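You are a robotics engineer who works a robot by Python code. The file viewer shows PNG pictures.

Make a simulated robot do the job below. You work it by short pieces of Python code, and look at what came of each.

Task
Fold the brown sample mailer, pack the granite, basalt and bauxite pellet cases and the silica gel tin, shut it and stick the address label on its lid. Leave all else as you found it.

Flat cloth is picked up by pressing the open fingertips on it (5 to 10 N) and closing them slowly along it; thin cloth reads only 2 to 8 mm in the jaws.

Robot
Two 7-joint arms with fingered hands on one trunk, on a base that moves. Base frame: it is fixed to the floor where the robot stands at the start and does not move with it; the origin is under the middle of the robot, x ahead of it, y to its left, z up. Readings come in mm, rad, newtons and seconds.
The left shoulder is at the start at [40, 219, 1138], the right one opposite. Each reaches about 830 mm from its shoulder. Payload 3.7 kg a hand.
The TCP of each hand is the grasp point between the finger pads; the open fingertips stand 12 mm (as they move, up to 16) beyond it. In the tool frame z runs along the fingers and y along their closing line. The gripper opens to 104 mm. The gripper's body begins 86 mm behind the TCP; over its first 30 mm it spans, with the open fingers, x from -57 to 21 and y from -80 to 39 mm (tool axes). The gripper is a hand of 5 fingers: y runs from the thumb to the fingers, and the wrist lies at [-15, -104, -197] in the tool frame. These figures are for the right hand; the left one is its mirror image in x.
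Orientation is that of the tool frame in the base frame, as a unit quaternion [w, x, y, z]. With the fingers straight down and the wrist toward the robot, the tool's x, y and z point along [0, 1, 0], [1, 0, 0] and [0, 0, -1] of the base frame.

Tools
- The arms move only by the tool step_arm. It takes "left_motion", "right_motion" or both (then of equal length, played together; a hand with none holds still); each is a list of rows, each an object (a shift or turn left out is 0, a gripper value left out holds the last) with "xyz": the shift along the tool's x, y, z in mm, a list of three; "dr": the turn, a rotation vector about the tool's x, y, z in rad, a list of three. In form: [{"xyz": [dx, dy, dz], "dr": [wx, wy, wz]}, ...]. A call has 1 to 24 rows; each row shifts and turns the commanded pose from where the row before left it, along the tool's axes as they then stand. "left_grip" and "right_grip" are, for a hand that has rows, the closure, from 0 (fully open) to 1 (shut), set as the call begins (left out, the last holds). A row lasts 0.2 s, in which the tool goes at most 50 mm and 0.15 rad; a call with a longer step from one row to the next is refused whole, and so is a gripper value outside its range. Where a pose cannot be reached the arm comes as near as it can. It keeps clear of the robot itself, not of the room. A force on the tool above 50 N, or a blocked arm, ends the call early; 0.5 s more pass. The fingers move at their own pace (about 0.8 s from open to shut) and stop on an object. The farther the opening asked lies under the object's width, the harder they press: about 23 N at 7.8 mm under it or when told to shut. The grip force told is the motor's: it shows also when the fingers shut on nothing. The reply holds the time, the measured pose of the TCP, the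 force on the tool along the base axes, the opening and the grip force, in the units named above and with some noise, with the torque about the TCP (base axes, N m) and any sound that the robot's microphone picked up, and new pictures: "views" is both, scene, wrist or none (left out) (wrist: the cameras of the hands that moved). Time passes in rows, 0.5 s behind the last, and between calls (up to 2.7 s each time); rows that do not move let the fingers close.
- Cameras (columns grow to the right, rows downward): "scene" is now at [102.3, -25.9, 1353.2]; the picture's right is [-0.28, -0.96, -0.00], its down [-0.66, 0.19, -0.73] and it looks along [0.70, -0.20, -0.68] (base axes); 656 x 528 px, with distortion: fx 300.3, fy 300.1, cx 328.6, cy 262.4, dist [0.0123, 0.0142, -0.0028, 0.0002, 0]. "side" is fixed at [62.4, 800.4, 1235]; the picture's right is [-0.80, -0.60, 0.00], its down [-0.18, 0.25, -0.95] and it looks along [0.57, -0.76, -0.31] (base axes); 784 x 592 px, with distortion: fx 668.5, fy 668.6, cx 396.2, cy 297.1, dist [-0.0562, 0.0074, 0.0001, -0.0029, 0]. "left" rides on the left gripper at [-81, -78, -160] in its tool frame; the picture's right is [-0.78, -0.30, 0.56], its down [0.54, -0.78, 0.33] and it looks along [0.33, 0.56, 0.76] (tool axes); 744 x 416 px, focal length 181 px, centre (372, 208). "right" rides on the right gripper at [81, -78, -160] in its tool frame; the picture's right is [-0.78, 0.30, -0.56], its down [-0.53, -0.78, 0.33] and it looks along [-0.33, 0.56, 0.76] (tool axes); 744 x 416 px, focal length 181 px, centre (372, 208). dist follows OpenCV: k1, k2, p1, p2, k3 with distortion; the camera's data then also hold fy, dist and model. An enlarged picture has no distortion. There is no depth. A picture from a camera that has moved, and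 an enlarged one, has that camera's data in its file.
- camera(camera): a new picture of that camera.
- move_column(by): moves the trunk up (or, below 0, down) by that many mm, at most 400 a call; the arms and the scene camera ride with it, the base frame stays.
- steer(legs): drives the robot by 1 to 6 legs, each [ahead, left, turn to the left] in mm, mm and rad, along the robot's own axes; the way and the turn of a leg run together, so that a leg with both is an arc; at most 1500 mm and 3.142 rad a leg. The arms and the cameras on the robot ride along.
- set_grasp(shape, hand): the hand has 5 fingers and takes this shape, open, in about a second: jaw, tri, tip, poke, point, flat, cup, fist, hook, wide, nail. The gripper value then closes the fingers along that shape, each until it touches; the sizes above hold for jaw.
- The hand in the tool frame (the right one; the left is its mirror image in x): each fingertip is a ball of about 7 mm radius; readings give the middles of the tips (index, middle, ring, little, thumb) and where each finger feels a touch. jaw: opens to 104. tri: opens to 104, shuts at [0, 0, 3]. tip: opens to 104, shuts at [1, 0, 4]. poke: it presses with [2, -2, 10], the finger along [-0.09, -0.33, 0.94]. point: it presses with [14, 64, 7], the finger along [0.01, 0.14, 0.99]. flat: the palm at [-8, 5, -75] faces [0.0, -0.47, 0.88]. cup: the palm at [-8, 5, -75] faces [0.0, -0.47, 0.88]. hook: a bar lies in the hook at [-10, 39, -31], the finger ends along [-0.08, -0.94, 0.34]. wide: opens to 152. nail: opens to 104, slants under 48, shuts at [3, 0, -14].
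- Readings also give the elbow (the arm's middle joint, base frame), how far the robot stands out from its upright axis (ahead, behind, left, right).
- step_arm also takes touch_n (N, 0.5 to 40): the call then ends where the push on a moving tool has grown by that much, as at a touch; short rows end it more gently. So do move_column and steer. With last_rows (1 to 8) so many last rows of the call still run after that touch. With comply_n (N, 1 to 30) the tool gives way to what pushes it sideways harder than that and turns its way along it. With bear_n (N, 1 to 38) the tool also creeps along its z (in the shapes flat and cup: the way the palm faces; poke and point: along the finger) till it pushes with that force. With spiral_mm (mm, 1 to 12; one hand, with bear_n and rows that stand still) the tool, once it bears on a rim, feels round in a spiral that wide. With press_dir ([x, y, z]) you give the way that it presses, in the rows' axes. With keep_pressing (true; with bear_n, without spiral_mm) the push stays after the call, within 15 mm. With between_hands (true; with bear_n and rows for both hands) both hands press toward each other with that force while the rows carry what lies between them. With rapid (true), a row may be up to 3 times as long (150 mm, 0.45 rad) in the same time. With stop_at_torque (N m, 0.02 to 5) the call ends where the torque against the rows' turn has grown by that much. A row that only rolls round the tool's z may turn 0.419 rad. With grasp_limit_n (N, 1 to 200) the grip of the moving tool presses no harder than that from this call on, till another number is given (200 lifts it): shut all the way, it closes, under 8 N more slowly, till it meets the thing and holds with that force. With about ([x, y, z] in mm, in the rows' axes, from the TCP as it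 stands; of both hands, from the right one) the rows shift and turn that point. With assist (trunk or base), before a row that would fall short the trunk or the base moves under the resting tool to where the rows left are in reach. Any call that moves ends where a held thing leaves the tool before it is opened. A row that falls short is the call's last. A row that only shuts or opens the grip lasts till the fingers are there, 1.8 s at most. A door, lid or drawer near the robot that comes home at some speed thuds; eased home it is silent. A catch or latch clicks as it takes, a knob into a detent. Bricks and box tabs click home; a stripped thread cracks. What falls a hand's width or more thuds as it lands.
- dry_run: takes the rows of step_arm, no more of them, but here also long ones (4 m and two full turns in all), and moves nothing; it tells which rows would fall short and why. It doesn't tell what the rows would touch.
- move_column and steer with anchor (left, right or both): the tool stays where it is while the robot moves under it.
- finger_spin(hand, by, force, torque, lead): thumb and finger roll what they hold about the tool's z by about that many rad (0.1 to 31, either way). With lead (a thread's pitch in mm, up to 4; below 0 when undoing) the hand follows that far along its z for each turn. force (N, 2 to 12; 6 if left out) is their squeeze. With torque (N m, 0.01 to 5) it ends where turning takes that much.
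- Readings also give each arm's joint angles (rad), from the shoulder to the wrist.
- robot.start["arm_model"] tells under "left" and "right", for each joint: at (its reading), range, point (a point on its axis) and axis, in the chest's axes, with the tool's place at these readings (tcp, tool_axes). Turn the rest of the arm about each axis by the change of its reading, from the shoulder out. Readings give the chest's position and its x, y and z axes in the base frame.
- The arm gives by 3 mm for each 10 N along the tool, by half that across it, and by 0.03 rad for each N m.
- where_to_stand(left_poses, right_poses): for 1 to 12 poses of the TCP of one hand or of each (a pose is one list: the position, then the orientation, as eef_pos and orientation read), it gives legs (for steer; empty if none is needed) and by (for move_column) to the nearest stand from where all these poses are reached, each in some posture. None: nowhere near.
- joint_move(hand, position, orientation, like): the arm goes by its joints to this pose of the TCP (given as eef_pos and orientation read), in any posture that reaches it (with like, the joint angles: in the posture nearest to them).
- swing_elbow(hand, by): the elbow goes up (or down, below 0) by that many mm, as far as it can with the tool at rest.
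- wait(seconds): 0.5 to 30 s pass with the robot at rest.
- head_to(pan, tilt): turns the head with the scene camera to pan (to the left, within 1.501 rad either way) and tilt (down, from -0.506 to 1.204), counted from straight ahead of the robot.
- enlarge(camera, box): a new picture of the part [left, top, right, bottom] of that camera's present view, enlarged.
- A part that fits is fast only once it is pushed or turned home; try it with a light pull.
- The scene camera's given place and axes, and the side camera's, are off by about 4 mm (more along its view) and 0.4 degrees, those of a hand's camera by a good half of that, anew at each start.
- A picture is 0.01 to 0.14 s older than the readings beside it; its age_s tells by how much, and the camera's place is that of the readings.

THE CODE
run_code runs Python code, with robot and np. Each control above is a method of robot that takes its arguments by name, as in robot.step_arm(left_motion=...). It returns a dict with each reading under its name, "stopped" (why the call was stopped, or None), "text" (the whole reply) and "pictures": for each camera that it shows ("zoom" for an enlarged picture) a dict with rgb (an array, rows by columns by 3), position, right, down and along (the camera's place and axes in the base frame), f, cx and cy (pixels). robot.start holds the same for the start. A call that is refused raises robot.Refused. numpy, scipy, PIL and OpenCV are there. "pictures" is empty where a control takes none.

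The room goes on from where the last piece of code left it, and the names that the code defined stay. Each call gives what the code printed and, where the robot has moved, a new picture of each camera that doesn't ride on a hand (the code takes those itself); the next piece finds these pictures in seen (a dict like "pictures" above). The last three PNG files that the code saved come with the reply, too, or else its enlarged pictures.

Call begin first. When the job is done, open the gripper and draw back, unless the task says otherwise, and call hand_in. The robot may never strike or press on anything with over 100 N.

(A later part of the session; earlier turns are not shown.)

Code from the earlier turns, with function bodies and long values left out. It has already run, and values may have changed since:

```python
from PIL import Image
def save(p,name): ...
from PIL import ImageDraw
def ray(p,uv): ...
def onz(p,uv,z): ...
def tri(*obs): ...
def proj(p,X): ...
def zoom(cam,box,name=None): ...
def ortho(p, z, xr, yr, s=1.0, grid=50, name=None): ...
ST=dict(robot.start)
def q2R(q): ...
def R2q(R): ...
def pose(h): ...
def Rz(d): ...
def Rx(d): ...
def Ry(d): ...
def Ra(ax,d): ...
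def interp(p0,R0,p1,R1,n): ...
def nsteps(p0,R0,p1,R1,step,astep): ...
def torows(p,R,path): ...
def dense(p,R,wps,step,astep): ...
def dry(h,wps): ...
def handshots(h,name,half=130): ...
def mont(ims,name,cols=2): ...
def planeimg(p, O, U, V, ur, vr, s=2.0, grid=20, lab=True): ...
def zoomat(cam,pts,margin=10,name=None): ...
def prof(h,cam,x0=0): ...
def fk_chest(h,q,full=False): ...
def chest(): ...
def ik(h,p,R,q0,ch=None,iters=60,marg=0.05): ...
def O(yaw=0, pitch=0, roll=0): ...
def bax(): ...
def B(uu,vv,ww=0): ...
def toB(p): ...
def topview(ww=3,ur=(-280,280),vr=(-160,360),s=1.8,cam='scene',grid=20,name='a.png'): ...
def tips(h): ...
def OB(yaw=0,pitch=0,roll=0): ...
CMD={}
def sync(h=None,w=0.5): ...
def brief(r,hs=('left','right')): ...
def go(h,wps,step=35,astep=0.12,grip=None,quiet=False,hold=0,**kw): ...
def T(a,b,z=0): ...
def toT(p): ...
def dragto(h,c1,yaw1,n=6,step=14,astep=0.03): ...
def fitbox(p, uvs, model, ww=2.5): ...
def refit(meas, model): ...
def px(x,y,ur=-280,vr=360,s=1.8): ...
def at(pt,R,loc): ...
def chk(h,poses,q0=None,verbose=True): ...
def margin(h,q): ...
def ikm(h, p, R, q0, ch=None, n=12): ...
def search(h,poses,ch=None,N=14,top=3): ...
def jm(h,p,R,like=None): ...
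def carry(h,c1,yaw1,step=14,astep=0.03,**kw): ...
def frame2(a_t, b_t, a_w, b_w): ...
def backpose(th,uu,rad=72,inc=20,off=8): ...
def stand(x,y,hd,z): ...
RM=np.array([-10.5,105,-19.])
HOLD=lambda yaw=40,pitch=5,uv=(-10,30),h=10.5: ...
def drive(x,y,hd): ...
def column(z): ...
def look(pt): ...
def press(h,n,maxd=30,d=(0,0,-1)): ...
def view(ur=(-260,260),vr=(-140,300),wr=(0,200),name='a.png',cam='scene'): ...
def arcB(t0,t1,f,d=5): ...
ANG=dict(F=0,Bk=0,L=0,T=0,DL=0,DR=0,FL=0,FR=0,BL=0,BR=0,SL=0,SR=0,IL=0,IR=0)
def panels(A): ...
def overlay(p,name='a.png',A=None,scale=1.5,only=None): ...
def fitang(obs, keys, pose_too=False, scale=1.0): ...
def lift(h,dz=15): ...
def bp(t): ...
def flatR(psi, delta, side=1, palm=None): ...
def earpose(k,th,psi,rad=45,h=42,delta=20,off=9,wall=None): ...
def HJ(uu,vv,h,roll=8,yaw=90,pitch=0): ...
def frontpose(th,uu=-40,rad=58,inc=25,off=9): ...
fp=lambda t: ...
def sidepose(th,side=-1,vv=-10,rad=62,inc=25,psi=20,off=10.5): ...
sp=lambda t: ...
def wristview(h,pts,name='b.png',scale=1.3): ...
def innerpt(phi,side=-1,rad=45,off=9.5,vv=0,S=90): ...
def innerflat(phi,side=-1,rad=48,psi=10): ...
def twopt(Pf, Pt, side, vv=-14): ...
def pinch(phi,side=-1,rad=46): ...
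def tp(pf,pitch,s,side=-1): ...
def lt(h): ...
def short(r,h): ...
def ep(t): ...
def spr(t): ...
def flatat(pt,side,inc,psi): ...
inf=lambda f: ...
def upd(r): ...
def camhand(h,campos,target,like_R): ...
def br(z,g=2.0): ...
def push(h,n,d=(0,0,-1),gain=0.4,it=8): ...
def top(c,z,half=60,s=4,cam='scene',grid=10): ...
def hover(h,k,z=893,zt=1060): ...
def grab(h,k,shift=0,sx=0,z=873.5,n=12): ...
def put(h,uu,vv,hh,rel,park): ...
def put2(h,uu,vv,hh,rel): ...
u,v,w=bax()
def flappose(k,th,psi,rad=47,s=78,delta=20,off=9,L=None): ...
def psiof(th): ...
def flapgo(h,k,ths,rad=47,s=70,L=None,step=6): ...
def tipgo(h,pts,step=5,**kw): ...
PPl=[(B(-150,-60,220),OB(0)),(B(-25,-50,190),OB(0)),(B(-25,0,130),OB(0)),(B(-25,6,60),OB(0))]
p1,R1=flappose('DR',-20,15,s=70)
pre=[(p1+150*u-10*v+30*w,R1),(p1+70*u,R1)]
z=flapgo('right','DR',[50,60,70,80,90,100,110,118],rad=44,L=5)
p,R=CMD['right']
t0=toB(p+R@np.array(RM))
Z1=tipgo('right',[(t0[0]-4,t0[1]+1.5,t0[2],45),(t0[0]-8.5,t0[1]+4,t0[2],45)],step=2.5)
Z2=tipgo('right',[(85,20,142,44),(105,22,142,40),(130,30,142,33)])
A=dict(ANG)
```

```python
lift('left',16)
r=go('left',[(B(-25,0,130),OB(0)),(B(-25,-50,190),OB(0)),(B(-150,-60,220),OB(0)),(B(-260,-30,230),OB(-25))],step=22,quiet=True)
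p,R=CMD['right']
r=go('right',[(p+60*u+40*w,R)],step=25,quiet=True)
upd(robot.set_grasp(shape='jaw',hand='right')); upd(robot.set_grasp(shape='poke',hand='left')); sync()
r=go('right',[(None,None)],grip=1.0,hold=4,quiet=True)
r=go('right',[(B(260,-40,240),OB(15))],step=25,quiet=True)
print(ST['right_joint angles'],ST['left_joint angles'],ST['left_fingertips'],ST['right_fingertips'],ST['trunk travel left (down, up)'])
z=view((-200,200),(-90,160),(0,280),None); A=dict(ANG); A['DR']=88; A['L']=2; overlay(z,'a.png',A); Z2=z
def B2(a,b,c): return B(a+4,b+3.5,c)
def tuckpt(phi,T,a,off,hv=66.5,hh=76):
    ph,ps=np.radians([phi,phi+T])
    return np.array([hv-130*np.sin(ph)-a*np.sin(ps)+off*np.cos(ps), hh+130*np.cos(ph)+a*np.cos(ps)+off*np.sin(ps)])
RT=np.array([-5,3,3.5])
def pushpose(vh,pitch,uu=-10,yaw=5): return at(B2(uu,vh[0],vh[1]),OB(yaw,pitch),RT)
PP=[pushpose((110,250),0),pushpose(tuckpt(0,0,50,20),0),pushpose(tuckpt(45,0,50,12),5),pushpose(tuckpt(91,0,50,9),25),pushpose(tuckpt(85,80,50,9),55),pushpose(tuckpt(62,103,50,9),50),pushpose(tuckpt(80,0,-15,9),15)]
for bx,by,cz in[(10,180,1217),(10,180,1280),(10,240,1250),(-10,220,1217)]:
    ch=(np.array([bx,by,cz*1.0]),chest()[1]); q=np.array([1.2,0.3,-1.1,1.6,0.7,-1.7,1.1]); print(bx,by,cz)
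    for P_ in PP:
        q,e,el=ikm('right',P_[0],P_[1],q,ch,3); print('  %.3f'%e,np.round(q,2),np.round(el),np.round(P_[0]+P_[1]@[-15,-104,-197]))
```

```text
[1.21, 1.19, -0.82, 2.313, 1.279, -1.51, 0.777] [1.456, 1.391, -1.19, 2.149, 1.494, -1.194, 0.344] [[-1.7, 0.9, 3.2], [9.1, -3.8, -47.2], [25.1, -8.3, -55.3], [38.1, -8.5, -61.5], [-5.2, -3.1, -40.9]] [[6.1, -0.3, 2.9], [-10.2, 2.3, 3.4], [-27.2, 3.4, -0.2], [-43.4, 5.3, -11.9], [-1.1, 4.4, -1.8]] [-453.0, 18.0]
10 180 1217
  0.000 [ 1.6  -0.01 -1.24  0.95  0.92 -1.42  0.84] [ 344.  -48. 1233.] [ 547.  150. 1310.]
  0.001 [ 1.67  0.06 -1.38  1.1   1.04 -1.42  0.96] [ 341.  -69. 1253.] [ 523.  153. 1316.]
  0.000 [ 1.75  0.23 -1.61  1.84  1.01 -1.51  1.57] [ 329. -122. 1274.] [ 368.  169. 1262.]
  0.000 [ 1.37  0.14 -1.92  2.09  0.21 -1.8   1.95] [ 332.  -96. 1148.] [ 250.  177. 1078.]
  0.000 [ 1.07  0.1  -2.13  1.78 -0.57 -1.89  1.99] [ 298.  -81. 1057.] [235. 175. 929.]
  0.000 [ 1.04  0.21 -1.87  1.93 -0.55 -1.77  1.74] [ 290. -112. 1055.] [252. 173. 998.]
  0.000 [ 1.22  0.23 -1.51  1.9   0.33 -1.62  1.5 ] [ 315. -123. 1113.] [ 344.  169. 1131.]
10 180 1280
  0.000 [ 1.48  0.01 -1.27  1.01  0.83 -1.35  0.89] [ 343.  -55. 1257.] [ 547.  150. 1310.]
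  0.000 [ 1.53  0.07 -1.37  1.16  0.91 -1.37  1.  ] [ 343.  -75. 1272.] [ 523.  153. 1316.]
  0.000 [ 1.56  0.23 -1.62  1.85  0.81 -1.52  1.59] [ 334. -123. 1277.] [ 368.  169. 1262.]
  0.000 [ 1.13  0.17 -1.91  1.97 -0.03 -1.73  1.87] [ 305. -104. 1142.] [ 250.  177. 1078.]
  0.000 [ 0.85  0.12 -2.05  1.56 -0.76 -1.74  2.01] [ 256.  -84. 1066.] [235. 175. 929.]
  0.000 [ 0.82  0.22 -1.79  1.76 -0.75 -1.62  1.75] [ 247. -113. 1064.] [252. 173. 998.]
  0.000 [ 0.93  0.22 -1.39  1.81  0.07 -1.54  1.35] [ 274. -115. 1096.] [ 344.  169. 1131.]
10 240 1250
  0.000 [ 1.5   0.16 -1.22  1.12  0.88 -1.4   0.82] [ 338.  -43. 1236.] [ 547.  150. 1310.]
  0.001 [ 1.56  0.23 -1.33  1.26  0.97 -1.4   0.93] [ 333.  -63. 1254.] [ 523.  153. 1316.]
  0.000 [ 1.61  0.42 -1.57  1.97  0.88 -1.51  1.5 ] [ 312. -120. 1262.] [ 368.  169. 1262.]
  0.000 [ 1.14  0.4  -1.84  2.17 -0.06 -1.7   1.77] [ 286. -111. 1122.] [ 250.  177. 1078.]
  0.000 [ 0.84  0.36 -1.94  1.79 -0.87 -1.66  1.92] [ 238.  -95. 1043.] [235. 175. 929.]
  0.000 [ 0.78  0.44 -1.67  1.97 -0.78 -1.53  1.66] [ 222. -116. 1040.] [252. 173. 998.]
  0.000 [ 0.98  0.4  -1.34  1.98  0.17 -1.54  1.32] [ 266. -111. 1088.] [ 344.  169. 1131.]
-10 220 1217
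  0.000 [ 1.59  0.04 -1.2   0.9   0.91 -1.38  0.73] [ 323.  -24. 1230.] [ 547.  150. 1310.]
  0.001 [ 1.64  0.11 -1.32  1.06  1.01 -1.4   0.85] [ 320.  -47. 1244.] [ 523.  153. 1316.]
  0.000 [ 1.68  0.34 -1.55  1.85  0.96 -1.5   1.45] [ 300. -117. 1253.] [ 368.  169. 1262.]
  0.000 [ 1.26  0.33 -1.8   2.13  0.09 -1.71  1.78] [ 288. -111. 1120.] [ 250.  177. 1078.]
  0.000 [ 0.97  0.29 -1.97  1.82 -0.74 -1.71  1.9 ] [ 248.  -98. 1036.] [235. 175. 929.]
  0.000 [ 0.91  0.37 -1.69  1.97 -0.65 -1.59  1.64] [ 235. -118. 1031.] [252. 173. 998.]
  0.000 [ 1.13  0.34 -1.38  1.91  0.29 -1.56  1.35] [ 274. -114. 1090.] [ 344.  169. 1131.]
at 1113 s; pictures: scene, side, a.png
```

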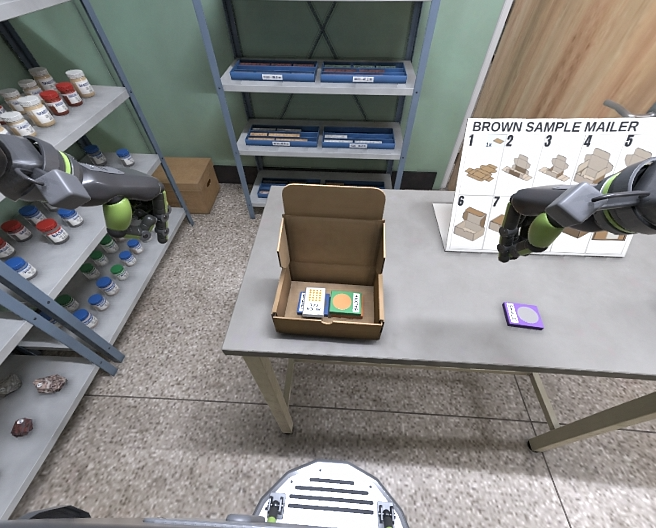

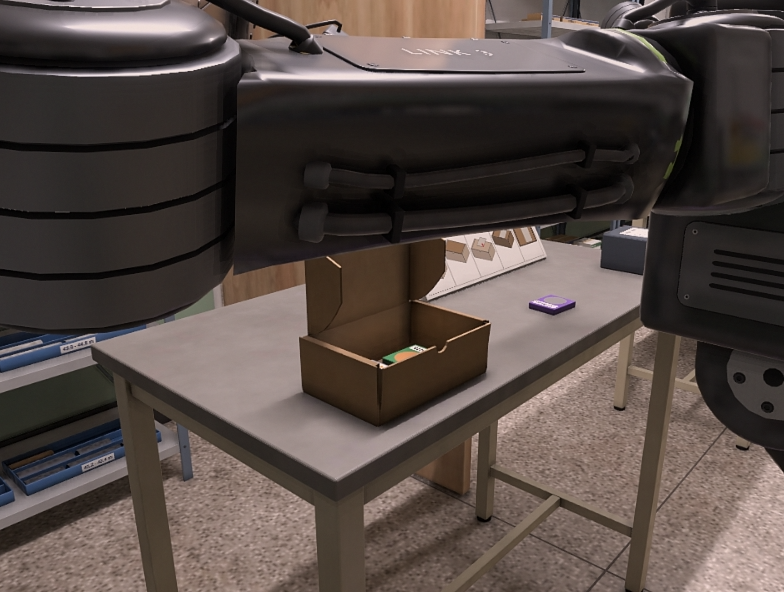

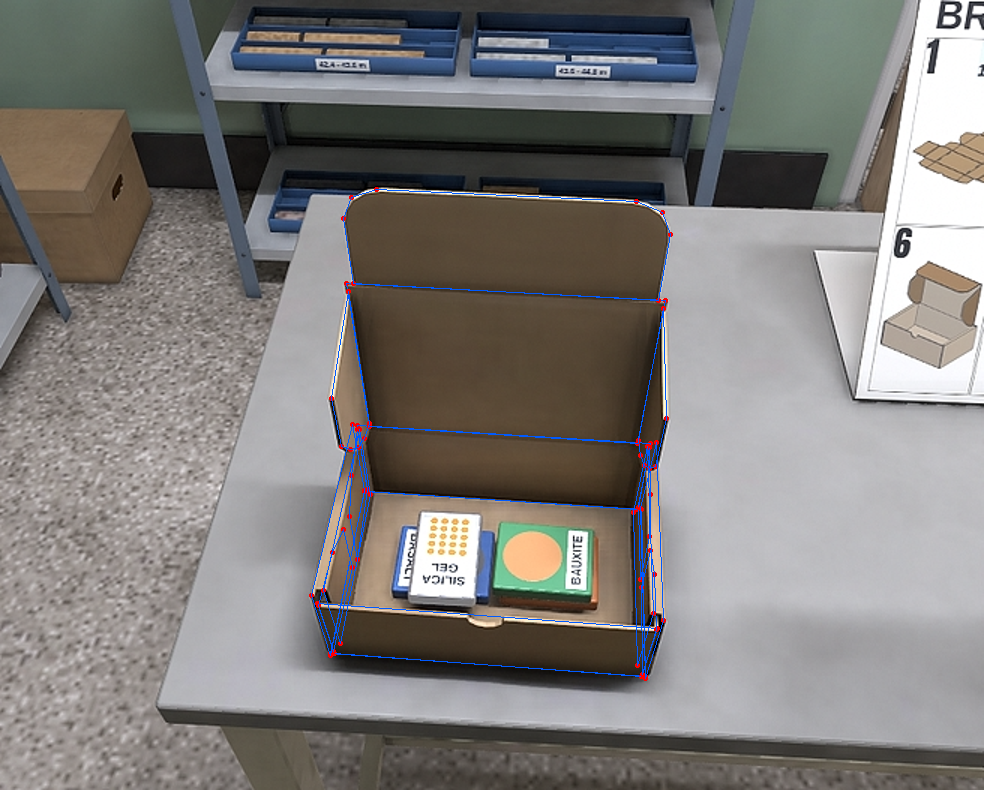

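```python
ANG['DR']=88; ANG['L']=2
r=drive(-5,210,-5.5)
look(B(0,0,100))
LT=np.array(ST['left_fingertips'][0]); print(LT)
def holdpose(uu,vv,hh,yaw=-65,pitch=48): return at(B2(uu,vv,hh),OB(yaw,pitch),LT)
PP=[holdpose(-190,-20,170),holdpose(-125,5,115),holdpose(-102,5,97)]
dry('left',PP); chk('left',PP)
r=go('left',PP[:2],step=22,quiet=True); sync('left'); r=go('left',PP[2:],step=6); sync('left')
print(toB(tips('left')[0]))
def marks(zq,pts,A=None,scale=1.0,only=None):
    I=overlay(zq,None,A,scale,only); d=ImageDraw.Draw(I)
    for t in pts:
        x,y=(proj(zq,t)[0]+0.5)*scale-0.5; d.ellipse([x-3,y-3,x+3,y+3],fill=(0,255,0))
    return I
pts=[B(a,b,c) for a in(-150,-50) for b in(-70,70) for c in(50,130)]
zs=[zoomat(cam,pts,2) for cam in('scene','left')]
mont([marks(zq,[tips('left')[0]],only=['SL','IL','DL']) for zq in zs],'a.png')
```

```text
L p=[ 442.6  452.  1089.2] F=[ 0.  -0.2  0.8] gap=0.2 gf=0.3 | R p=[ 373.3  -66.1 1104.1] F=[-0.6  0.1 -0.3] gap=0.0 gf=22.9 |  
[-6.1, 206.4, -0.101] [-6.5, 209.3, 1217.8] [473.0, 303.0, 598.0, 581.0]
[-1.7  0.9  3.2]
every row is in reach
left fingertips at the last pose, as now bent (base frame): [[559.0, 260.0, 957.0], [556.0, 301.0, 987.0], [569.0, 315.0, 990.0], [579.0, 324.0, 993.0], [544.0, 292.0, 984.0]]
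[ 545.  354. 1031.] e=0.000 [ 0.85  1.04 -0.96  1.49  2.75 -0.79 -1.58] elbow [ 220.  675. 1111.]
[563. 287. 976.] e=0.000 [ 0.83  0.84 -1.01  1.39  2.69 -0.7  -1.65] elbow [ 251.  630. 1074.]
[560. 264. 958.] e=0.000 [ 0.81  0.79 -1.02  1.38  2.68 -0.66 -1.68] elbow [ 255.  617. 1062.]
L p=[560.8 263.8 959. ] F=[ 0.5 -0.6  0. ] gap=0.2 gf=0.0 |  
     err [0.4 0.  0.5] 0.3
[-98.237   8.802  97.641]
at 1123 s; pictures: scene, side, a.png
```

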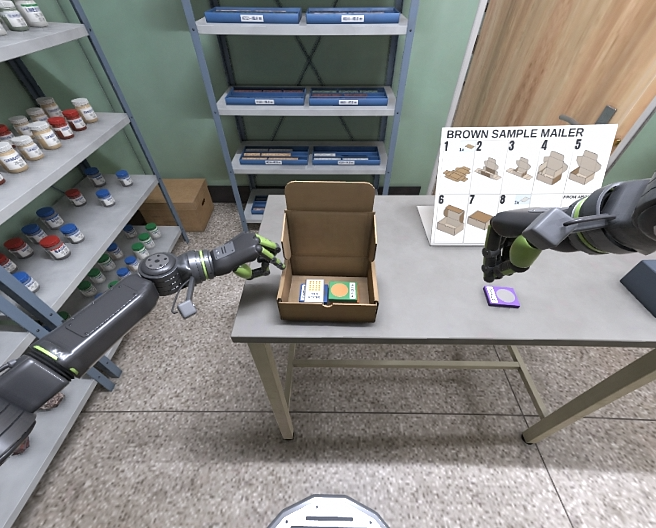

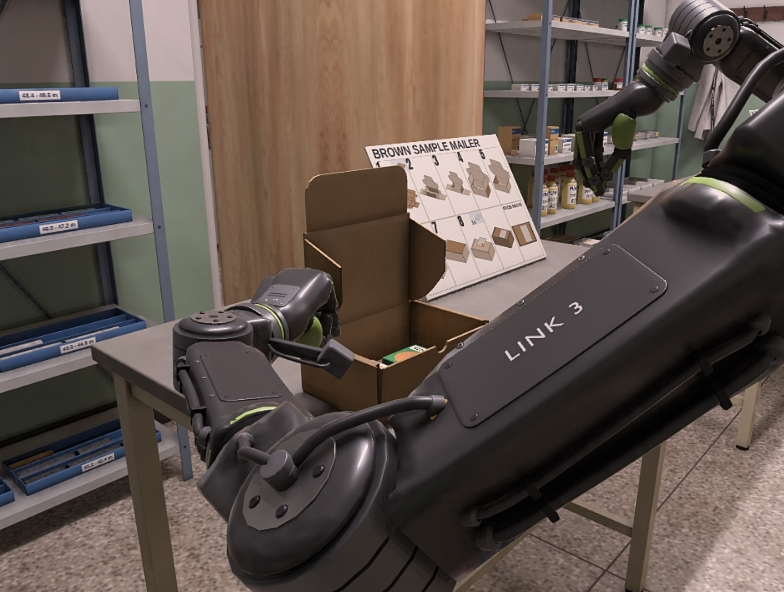

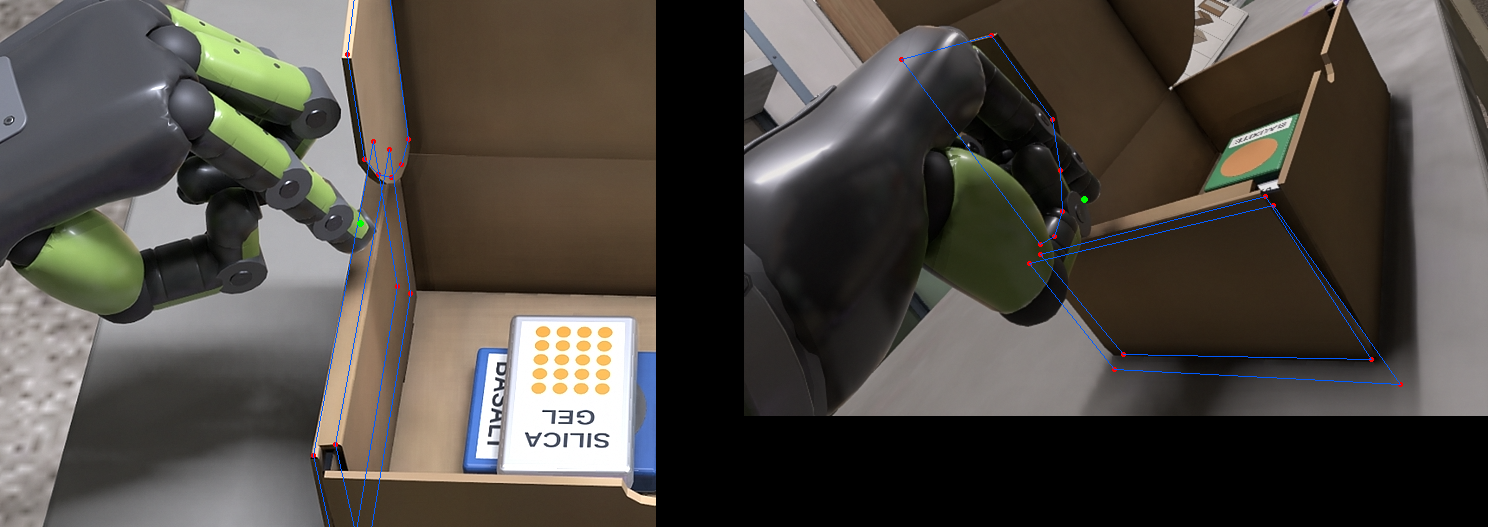

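```python
r=go('left',[holdpose(-105.5,3,95)],step=4,quiet=True); sync('left')
r=press('left',13,maxd=18)
print(toB(tips('left')[0]),ST['left_fingertips'][0],r.get('left_touch'))
zs=[zoomat(cam,pts,2) for cam in('scene','left')]
mont([marks(zq,[tips('left')[0]],only=['SL','IL','DL']) for zq in zs],'a.png')
```

```text
L p=[560.  266.4 941.9] F=[0.3 0.4 1.3] gap=0.2 gf=0.1 |  left_touch: [[-2.8, -2.5, 8.2], -, -, -, -] / stopped in row 9 (left hand): the force on the tool changed by as much as was asked; the commanded pose now lies on the row's line, as far along as the tool got
     err [0.7 0.3 4.5] 0.2
L p=[558.5 266.9 939.2] F=[-2.5  2.6  9.4] gap=0.2 gf=0.1 |  left_touch: [[-3.6, 2.3, 7.9], -, -, -, -]
     err [-1.5  0.5  6.2] 0.4
L p=[558.6 266.9 939.1] F=[ 0.7  2.8 11.5] gap=0.2 gf=0.0 |  left_touch: [[-4.6, 3.0, 9.1], -, -, -, -]
     err [-1.4  0.5  7.2] 0.7
L p=[558.4 267.2 938.8] F=[ 0.3  3.7 12.8] gap=0.2 gf=0.1 |  left_touch: [[-3.8, 2.9, 9.9], -, -, -, -]
     err [-1.6  0.8  7.8] 0.7
L p=[559.3 268.7 938.8] F=[-0.1  4.6 12.8] gap=0.2 gf=0.1 |  left_mean force: [0.01, 4.34, 12.35] / left_touch: [[-4.3, 3.0, 9.3], -, -, -, -] / right_mean force: [0.2, -0.11, 0.16]
[-101.487    7.449   77.691] [-1.7, 2.1, 4.0] [[-4.3, 3.0, 9.3], None, None, None, None]
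at 1132 s; pictures: scene, side, a.png
```

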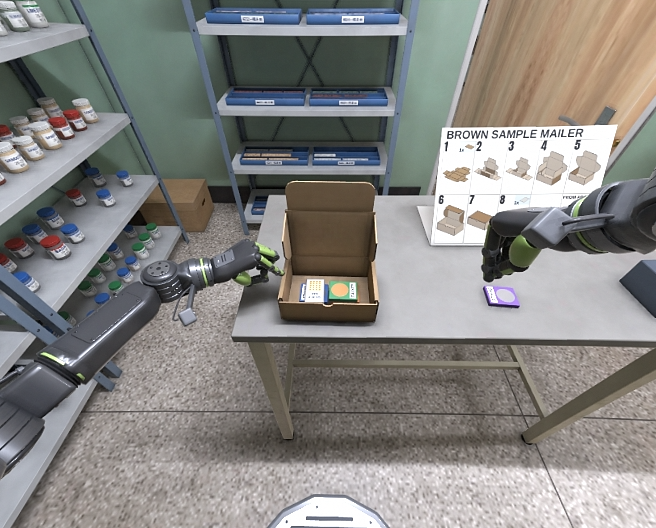

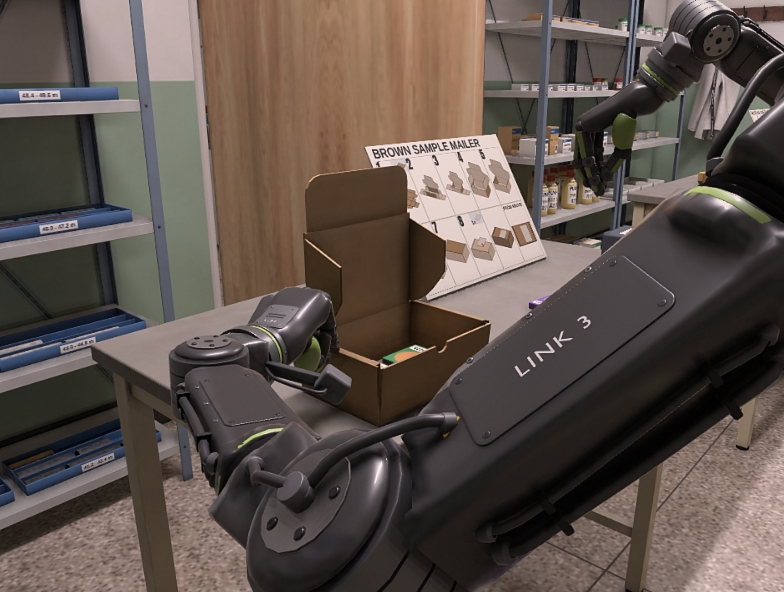

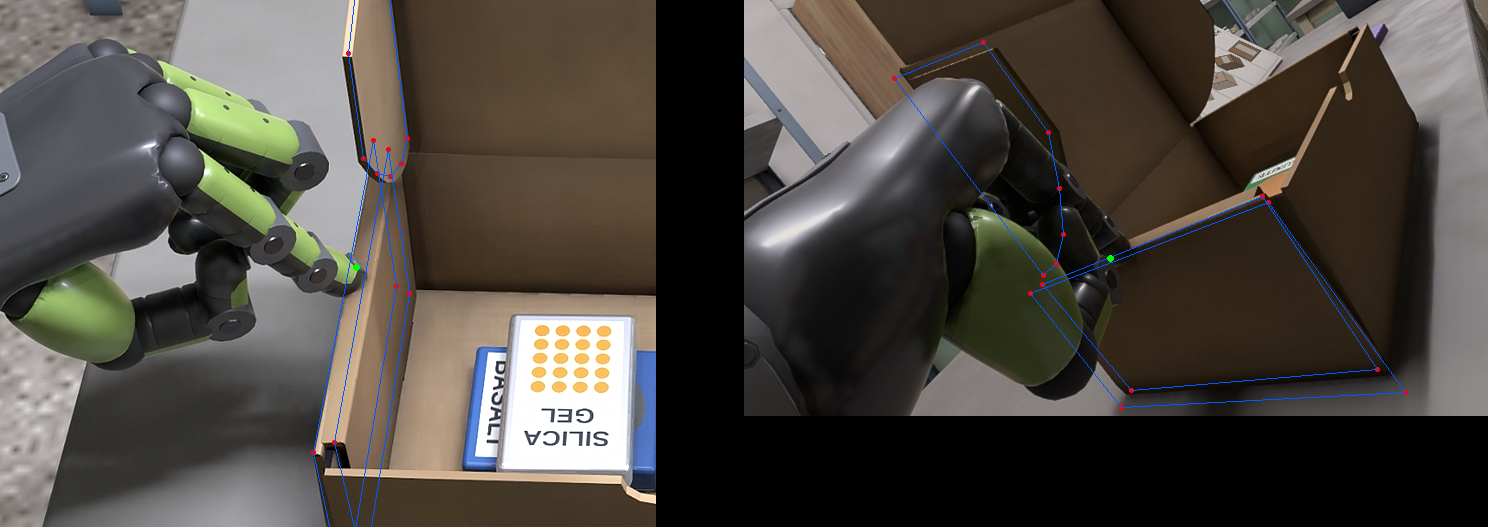

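```python
lift('left',16)
for uu in(-102.5,-100):
    r=go('left',[holdpose(uu,3,94)],step=4,quiet=True); sync('left')
    p,R=CMD['left']; r=upd(robot.step_arm(left_motion=torows(p,R,dense(p,R,[(p-[0,0,17],R)],1.2,0.1)),touch_n=2)); sync('left')
    print(uu,toB(tips('left')[0]),r.get('left_touch'),ST['left_mean force'])
    zq=zoomat('scene',[B(a,b,c) for a in(-130,-70) for b in(-25,35) for c in(70,100)],1); save(zq,'a.png' if uu<-101 else 'b.png')
    lift('left',10)
```

```text
-102.5 [-97.97    5.594  82.305] [[-3.6, -4.6, 7.0], None, None, None, None] [0.56, 0.3, 2.03]
-100 [-95.055   7.78   83.055] [[-1.5, -2.9, 8.3], None, None, None, None] [0.01, 0.37, 1.69]
at 1146 s; pictures: scene, side, a.png, b.png
```

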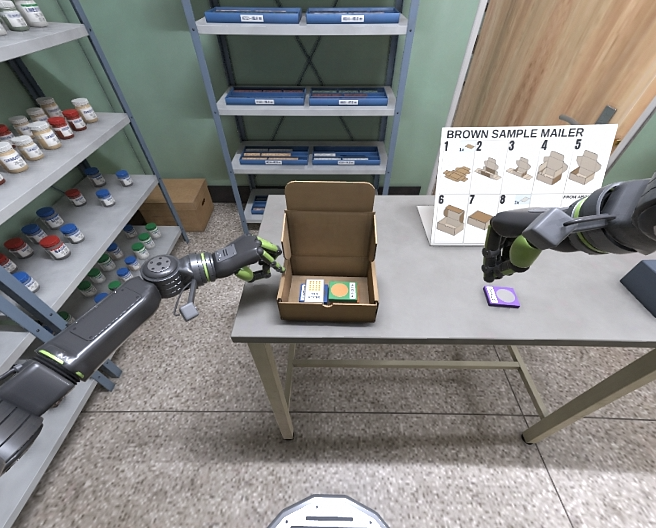

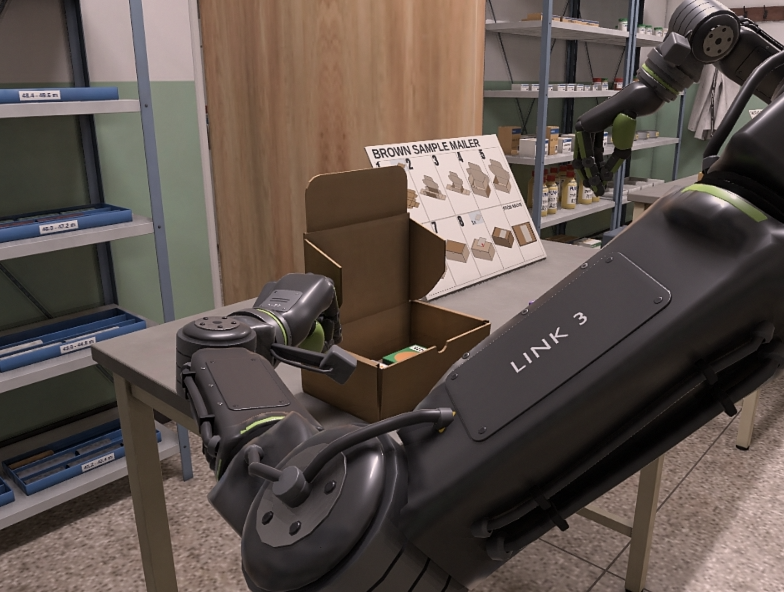

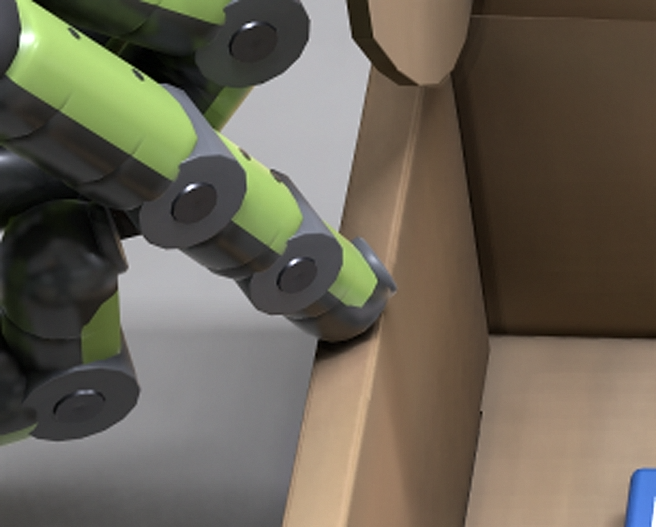

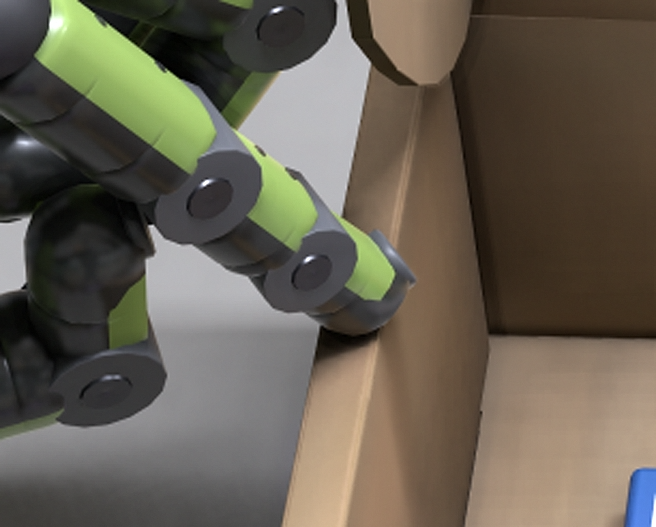

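```python
r=go('left',[holdpose(-101.8,3,92)],step=4,quiet=True); sync('left')
r=press('left',13,maxd=16)
print(toB(tips('left')[0]))
zq=zoomat('scene',[B(a,b,c) for a in(-130,-70) for b in(-25,35) for c in(70,100)],1); save(zq,'b.png')
PP=[(B(220,-40,300),OB(10)),pushpose((20,320),0,uu=60),pushpose((110,320),0),pushpose((110,250),0)]
dry('right',PP+[pushpose(tuckpt(45,0,50,12),5),pushpose(tuckpt(91,0,50,9),25),pushpose(tuckpt(85,80,50,9),50),pushpose(tuckpt(62,103,50,9),50),pushpose(tuckpt(80,0,-15,9),15)])
r=go('right',PP,step=28); sync('right')
z=view((-160,160),(-130,130),(0,300),None); overlay(z,'a.png')
```

```text
L p=[557.9 263.9 944.3] F=[0.5 0.6 1.5] gap=0.2 gf=0.1 |  left_touch: [[-2.7, -4.6, 6.9], -, -, -, -] / stopped in row 7 (left hand): the force on the tool changed by as much as was asked; the commanded pose now lies on the row's line, as far along as the tool got
     err [-1.2  1.   6.8] 0.0
L p=[558.5 263.3 941.6] F=[ 1.5 -1.   8.3] gap=0.2 gf=0.1 |  left_touch: [[-2.5, -1.5, 6.7], -, -, -, -]
     err [ 0.6 -0.6  5.4] 0.5
L p=[558.2 263.8 941.7] F=[ 1.3 -0.3 11.7] gap=0.2 gf=0.0 |  left_touch: [[-1.7, -0.4, 7.5], -, -, -, -]
     err [ 0.3 -0.1  7.5] 0.8
L p=[559.  264.1 943.8] F=[ 1.8  0.8 12.4] gap=0.2 gf=0.0 |  left_mean force: [0.68, -0.27, 12.25] / left_touch: [[-3.5, -1.0, 7.3], -, -, -, -] / right_mean force: [-0.17, 0.53, 0.45]
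[-97.947   5.549  82.242]
every row is in reach
right fingertips at the last pose, as now bent (base frame): [[497.0, 186.0, 965.0], [500.0, 169.0, 965.0], [499.0, 153.0, 969.0], [498.0, 137.0, 981.0], [500.0, 179.0, 971.0]]
R p=[ 654.3  161.5 1112.6] F=[-0.3 -0.3 -0.8] gap=0.0 gf=23.1 |  left_touch: [[-5.2, 0.3, 7.8], -, -, -, -]
     err [ 3.5 -0.8 -0.9] 0.2
at 1160 s; pictures: scene, side, b.png, a.png
```

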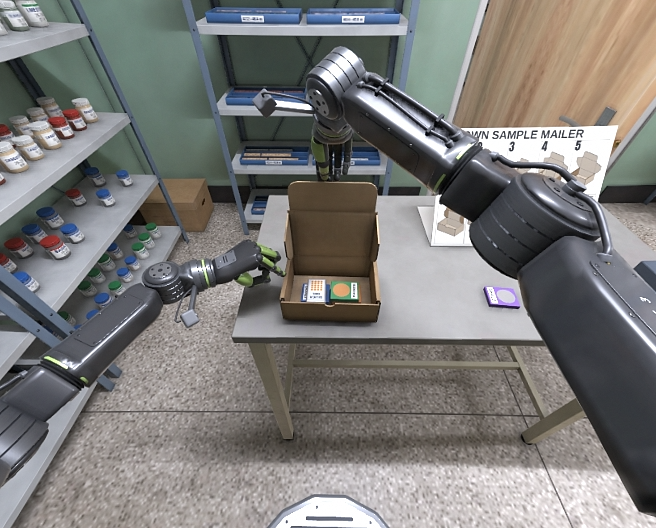

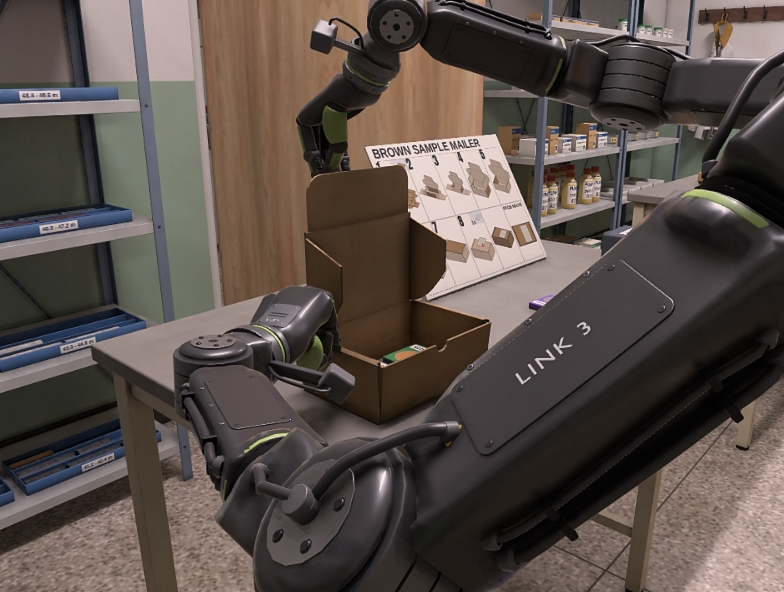

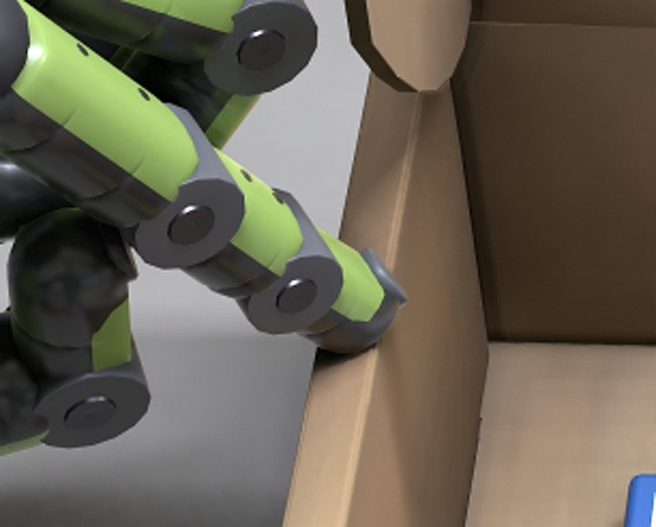

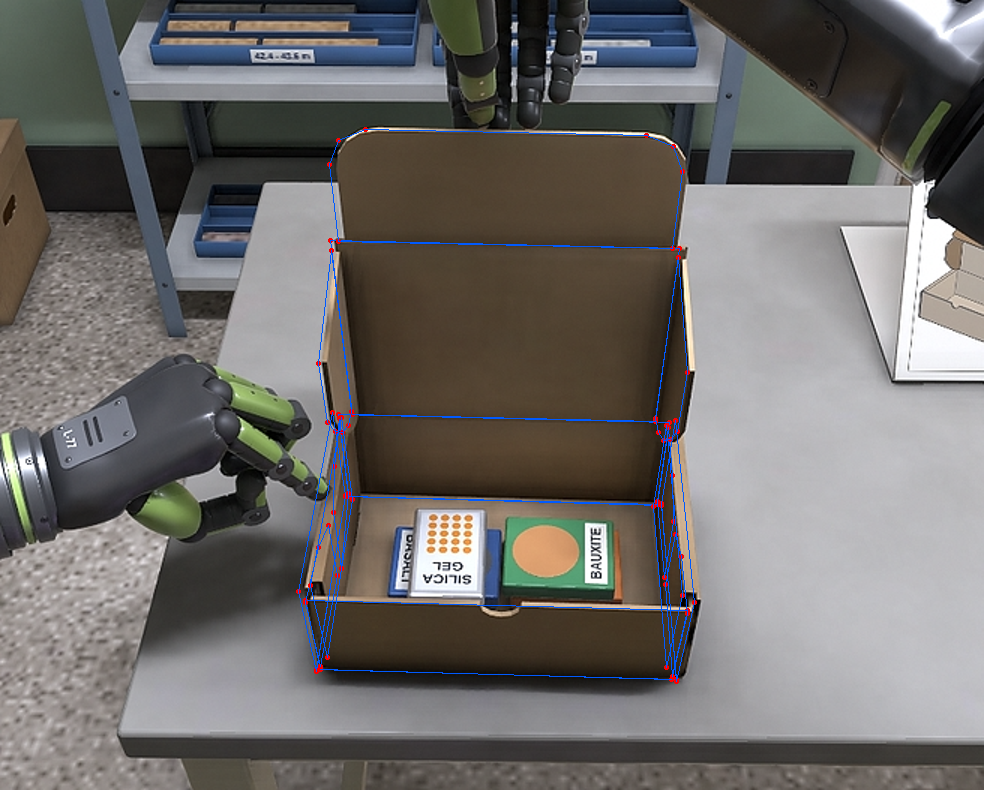

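```python
upd(robot.wait(seconds=0.5)); print(ST['left_mean force'],toB(tips('left')[0]),ST['chest position'],ST['robot x, y, heading'])
fitang([(z,(336,242),'L',1),(z,(685,249),'L',2),(z,(324,363),'DL',5),(z,(692,373),'DR',5),(z,(311,599),'F',1),(z,(694,606),'F',2),(z,(324,668),'F',0),(z,(679,677),'F',3),(z,(372,128),'T',3)],['L','DL','DR','F'],pose_too=True,scale=1.5)
u,v,w=bax()
overlay(z,'a.png')
```

```text
[-1.28, 2.8, 10.43] [-99.776   7.469  80.878] [-3.2, 210.7, 1218.6] [-5.8, 206.3, -0.101]
{'L': 2.3, 'DL': 89.3, 'DR': 88.6, 'F': 86.9} res [-0.  -0.7  0.1 -0.8 -0.   0.5  0.  -0.9  0.4 -0.9 -0.5  1.   1.6  0.2 -1.1  0.6 -0.3  1.5] {'c': array([540.857, 160.932, 860.   ]), 'yaw': np.float64(-6.287684400818669)}
at 1160 s; pictures: scene, side, a.png
```

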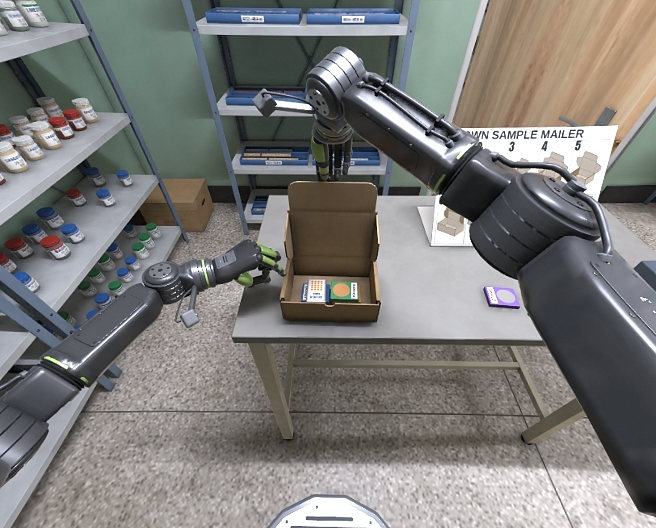

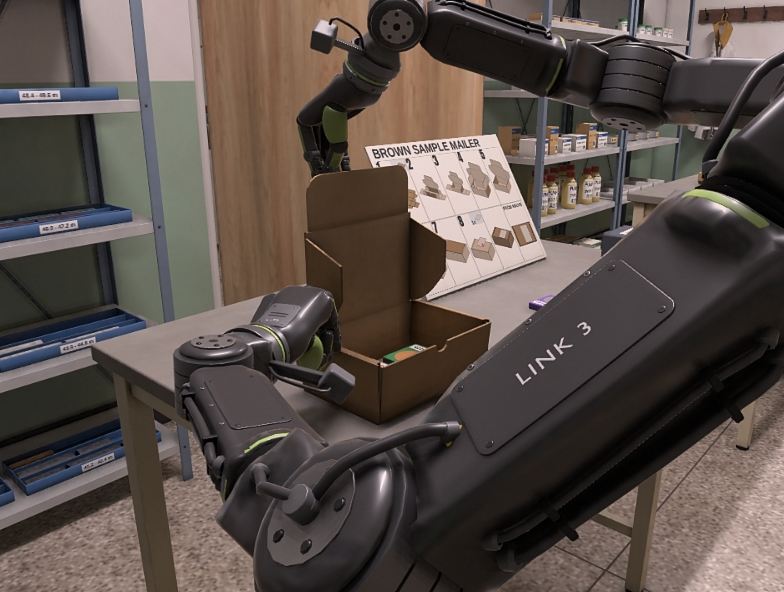

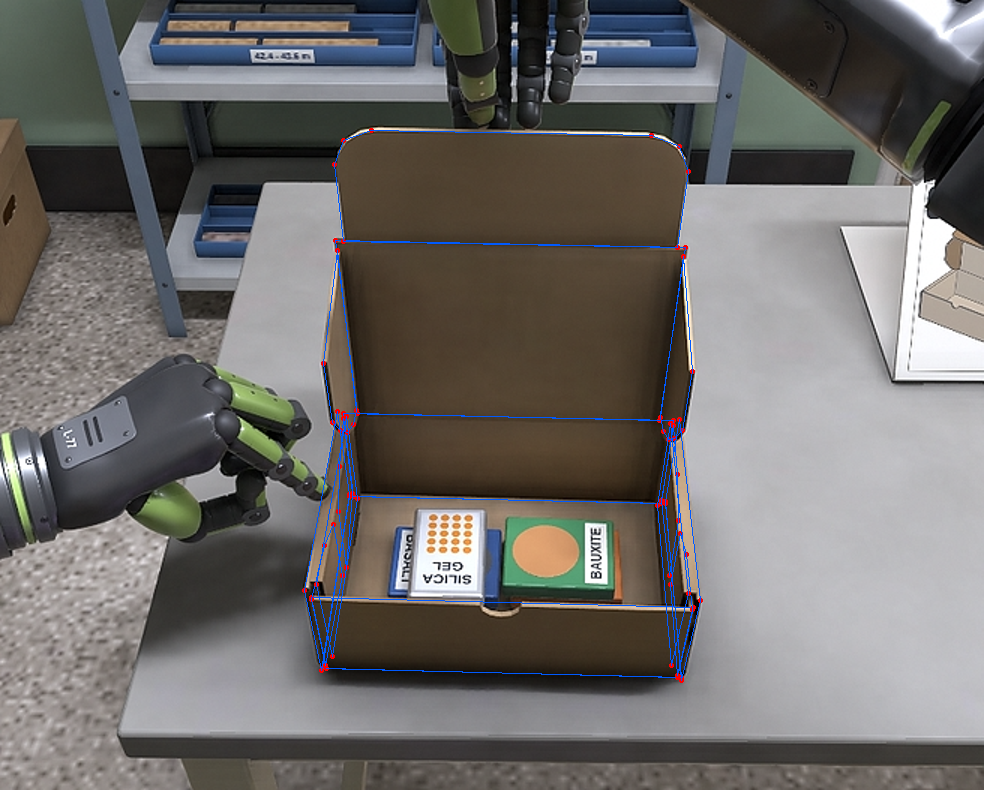

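```python
lift('left',14)
r=go('left',[holdpose(-101.5,-5,92)],step=4,quiet=True); sync('left')
r=press('left',11,maxd=16)
print(toB(tips('left')[0]))
def lidgo(wps,step=6,**kw):
    r=go('right',wps,step=step,astep=0.03,hold=2,**kw)
    print([toB(t).round(0) for t in tips('right')[[0,1,4]]],'holder',toB(tips('left')[0]).round(1))
    return r
def shots(A=None,box=((-150,150),(-140,100),(0,260))):
    global Zs,Zw,Zc
    pts=[B(a,b,c) for a in box[0] for b in box[1] for c in box[2]]
    Zs=zoomat('scene',pts,2); Zc=zoomat('side',pts,2); Zw=robot.camera(camera='right')['pictures']['right']; Zl=robot.camera(camera='left')['pictures']['left']
    overlay(Zs,'a.png',A,only=['F','Bk','L','T','DL','DR','base'])
    mont([Image.fromarray(q['rgb']) for q in(Zc,Zw,Zl)],'b.png')
r=lidgo([pushpose(tuckpt(ph,0,48,12),pt) for ph,pt in[(-3,0),(5,0),(15,0),(23,2),(30,3)]],step=7)
A=dict(ANG); A['L']=32; A['Bk']=90; shots(A)
```

```text
L p=[549.8 261.3 943.9] F=[ 0.  -0.1  2.5] gap=0.2 gf=0.0 |  left_touch: [[-3.2, -3.8, 7.0], -, -, -, -] / stopped in row 7 (left hand): the force on the tool changed by as much as was asked; the commanded pose now lies on the row's line, as far along as the tool got
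     err [-0.3  0.   6.7] 0.2
L p=[549.6 259.8 942.2] F=[0.1 1.5 7.9] gap=0.2 gf=0.1 |  left_touch: [[-1.6, -1.2, 6.4], -, -, -, -]
     err [-0.2 -1.5  5.4] 0.2
L p=[550.5 261.  941.1] F=[-0.8  0.4 11.2] gap=0.2 gf=0.0 |  left_touch: [[-1.9, -1.0, 7.0], -, -, -, -]
     err [ 0.7 -0.3  5.8] 0.4
L p=[549.6 260.4 943.2] F=[ 0.3 -0.6 11.2] gap=0.2 gf=0.1 |  left_touch: [[-3.1, -2.7, 5.9], -, -, -, -]
     err [-0.2 -0.9  7.3] 0.4
L p=[549.5 260.2 943.5] F=[ 1.8 -1.8 11.1] gap=0.2 gf=0.1 |  left_touch: [[-2.9, -3.5, 6.3], -, -, -, -]
     err [-0.3 -1.1  6.8] 0.4
L p=[549.6 260.1 943.6] F=[ 2.  -1.3 10.4] gap=0.2 gf=0.2 |  left_mean force: [1.66, -0.61, 10.49] / left_touch: [[-3.5, -4.4, 6.1], -, -, -, -] / right_mean force: [0.12, 0.58, 0.17]
[-96.881  -3.584  80.66 ]
R p=[ 527.4  173.1 1098.2] F=[0.6 0.1 0.2] gap=0.0 gf=4.8 |  left_mean force: [-0.6, 2.08, 8.77] / left_touch: [[-2.2, 0.4, 7.1], -, -, -, -] / right_mean force: [0.73, -0.51, 0.43]
     err [-2.5  0.2 -1.3] 0.3
[array([-17., -15., 235.]), array([  0., -12., 235.]), array([-11., -11., 240.])] holder [-95.9  -3.   79.6]
at 1178 s; pictures: scene, side, a.png, b.png
```

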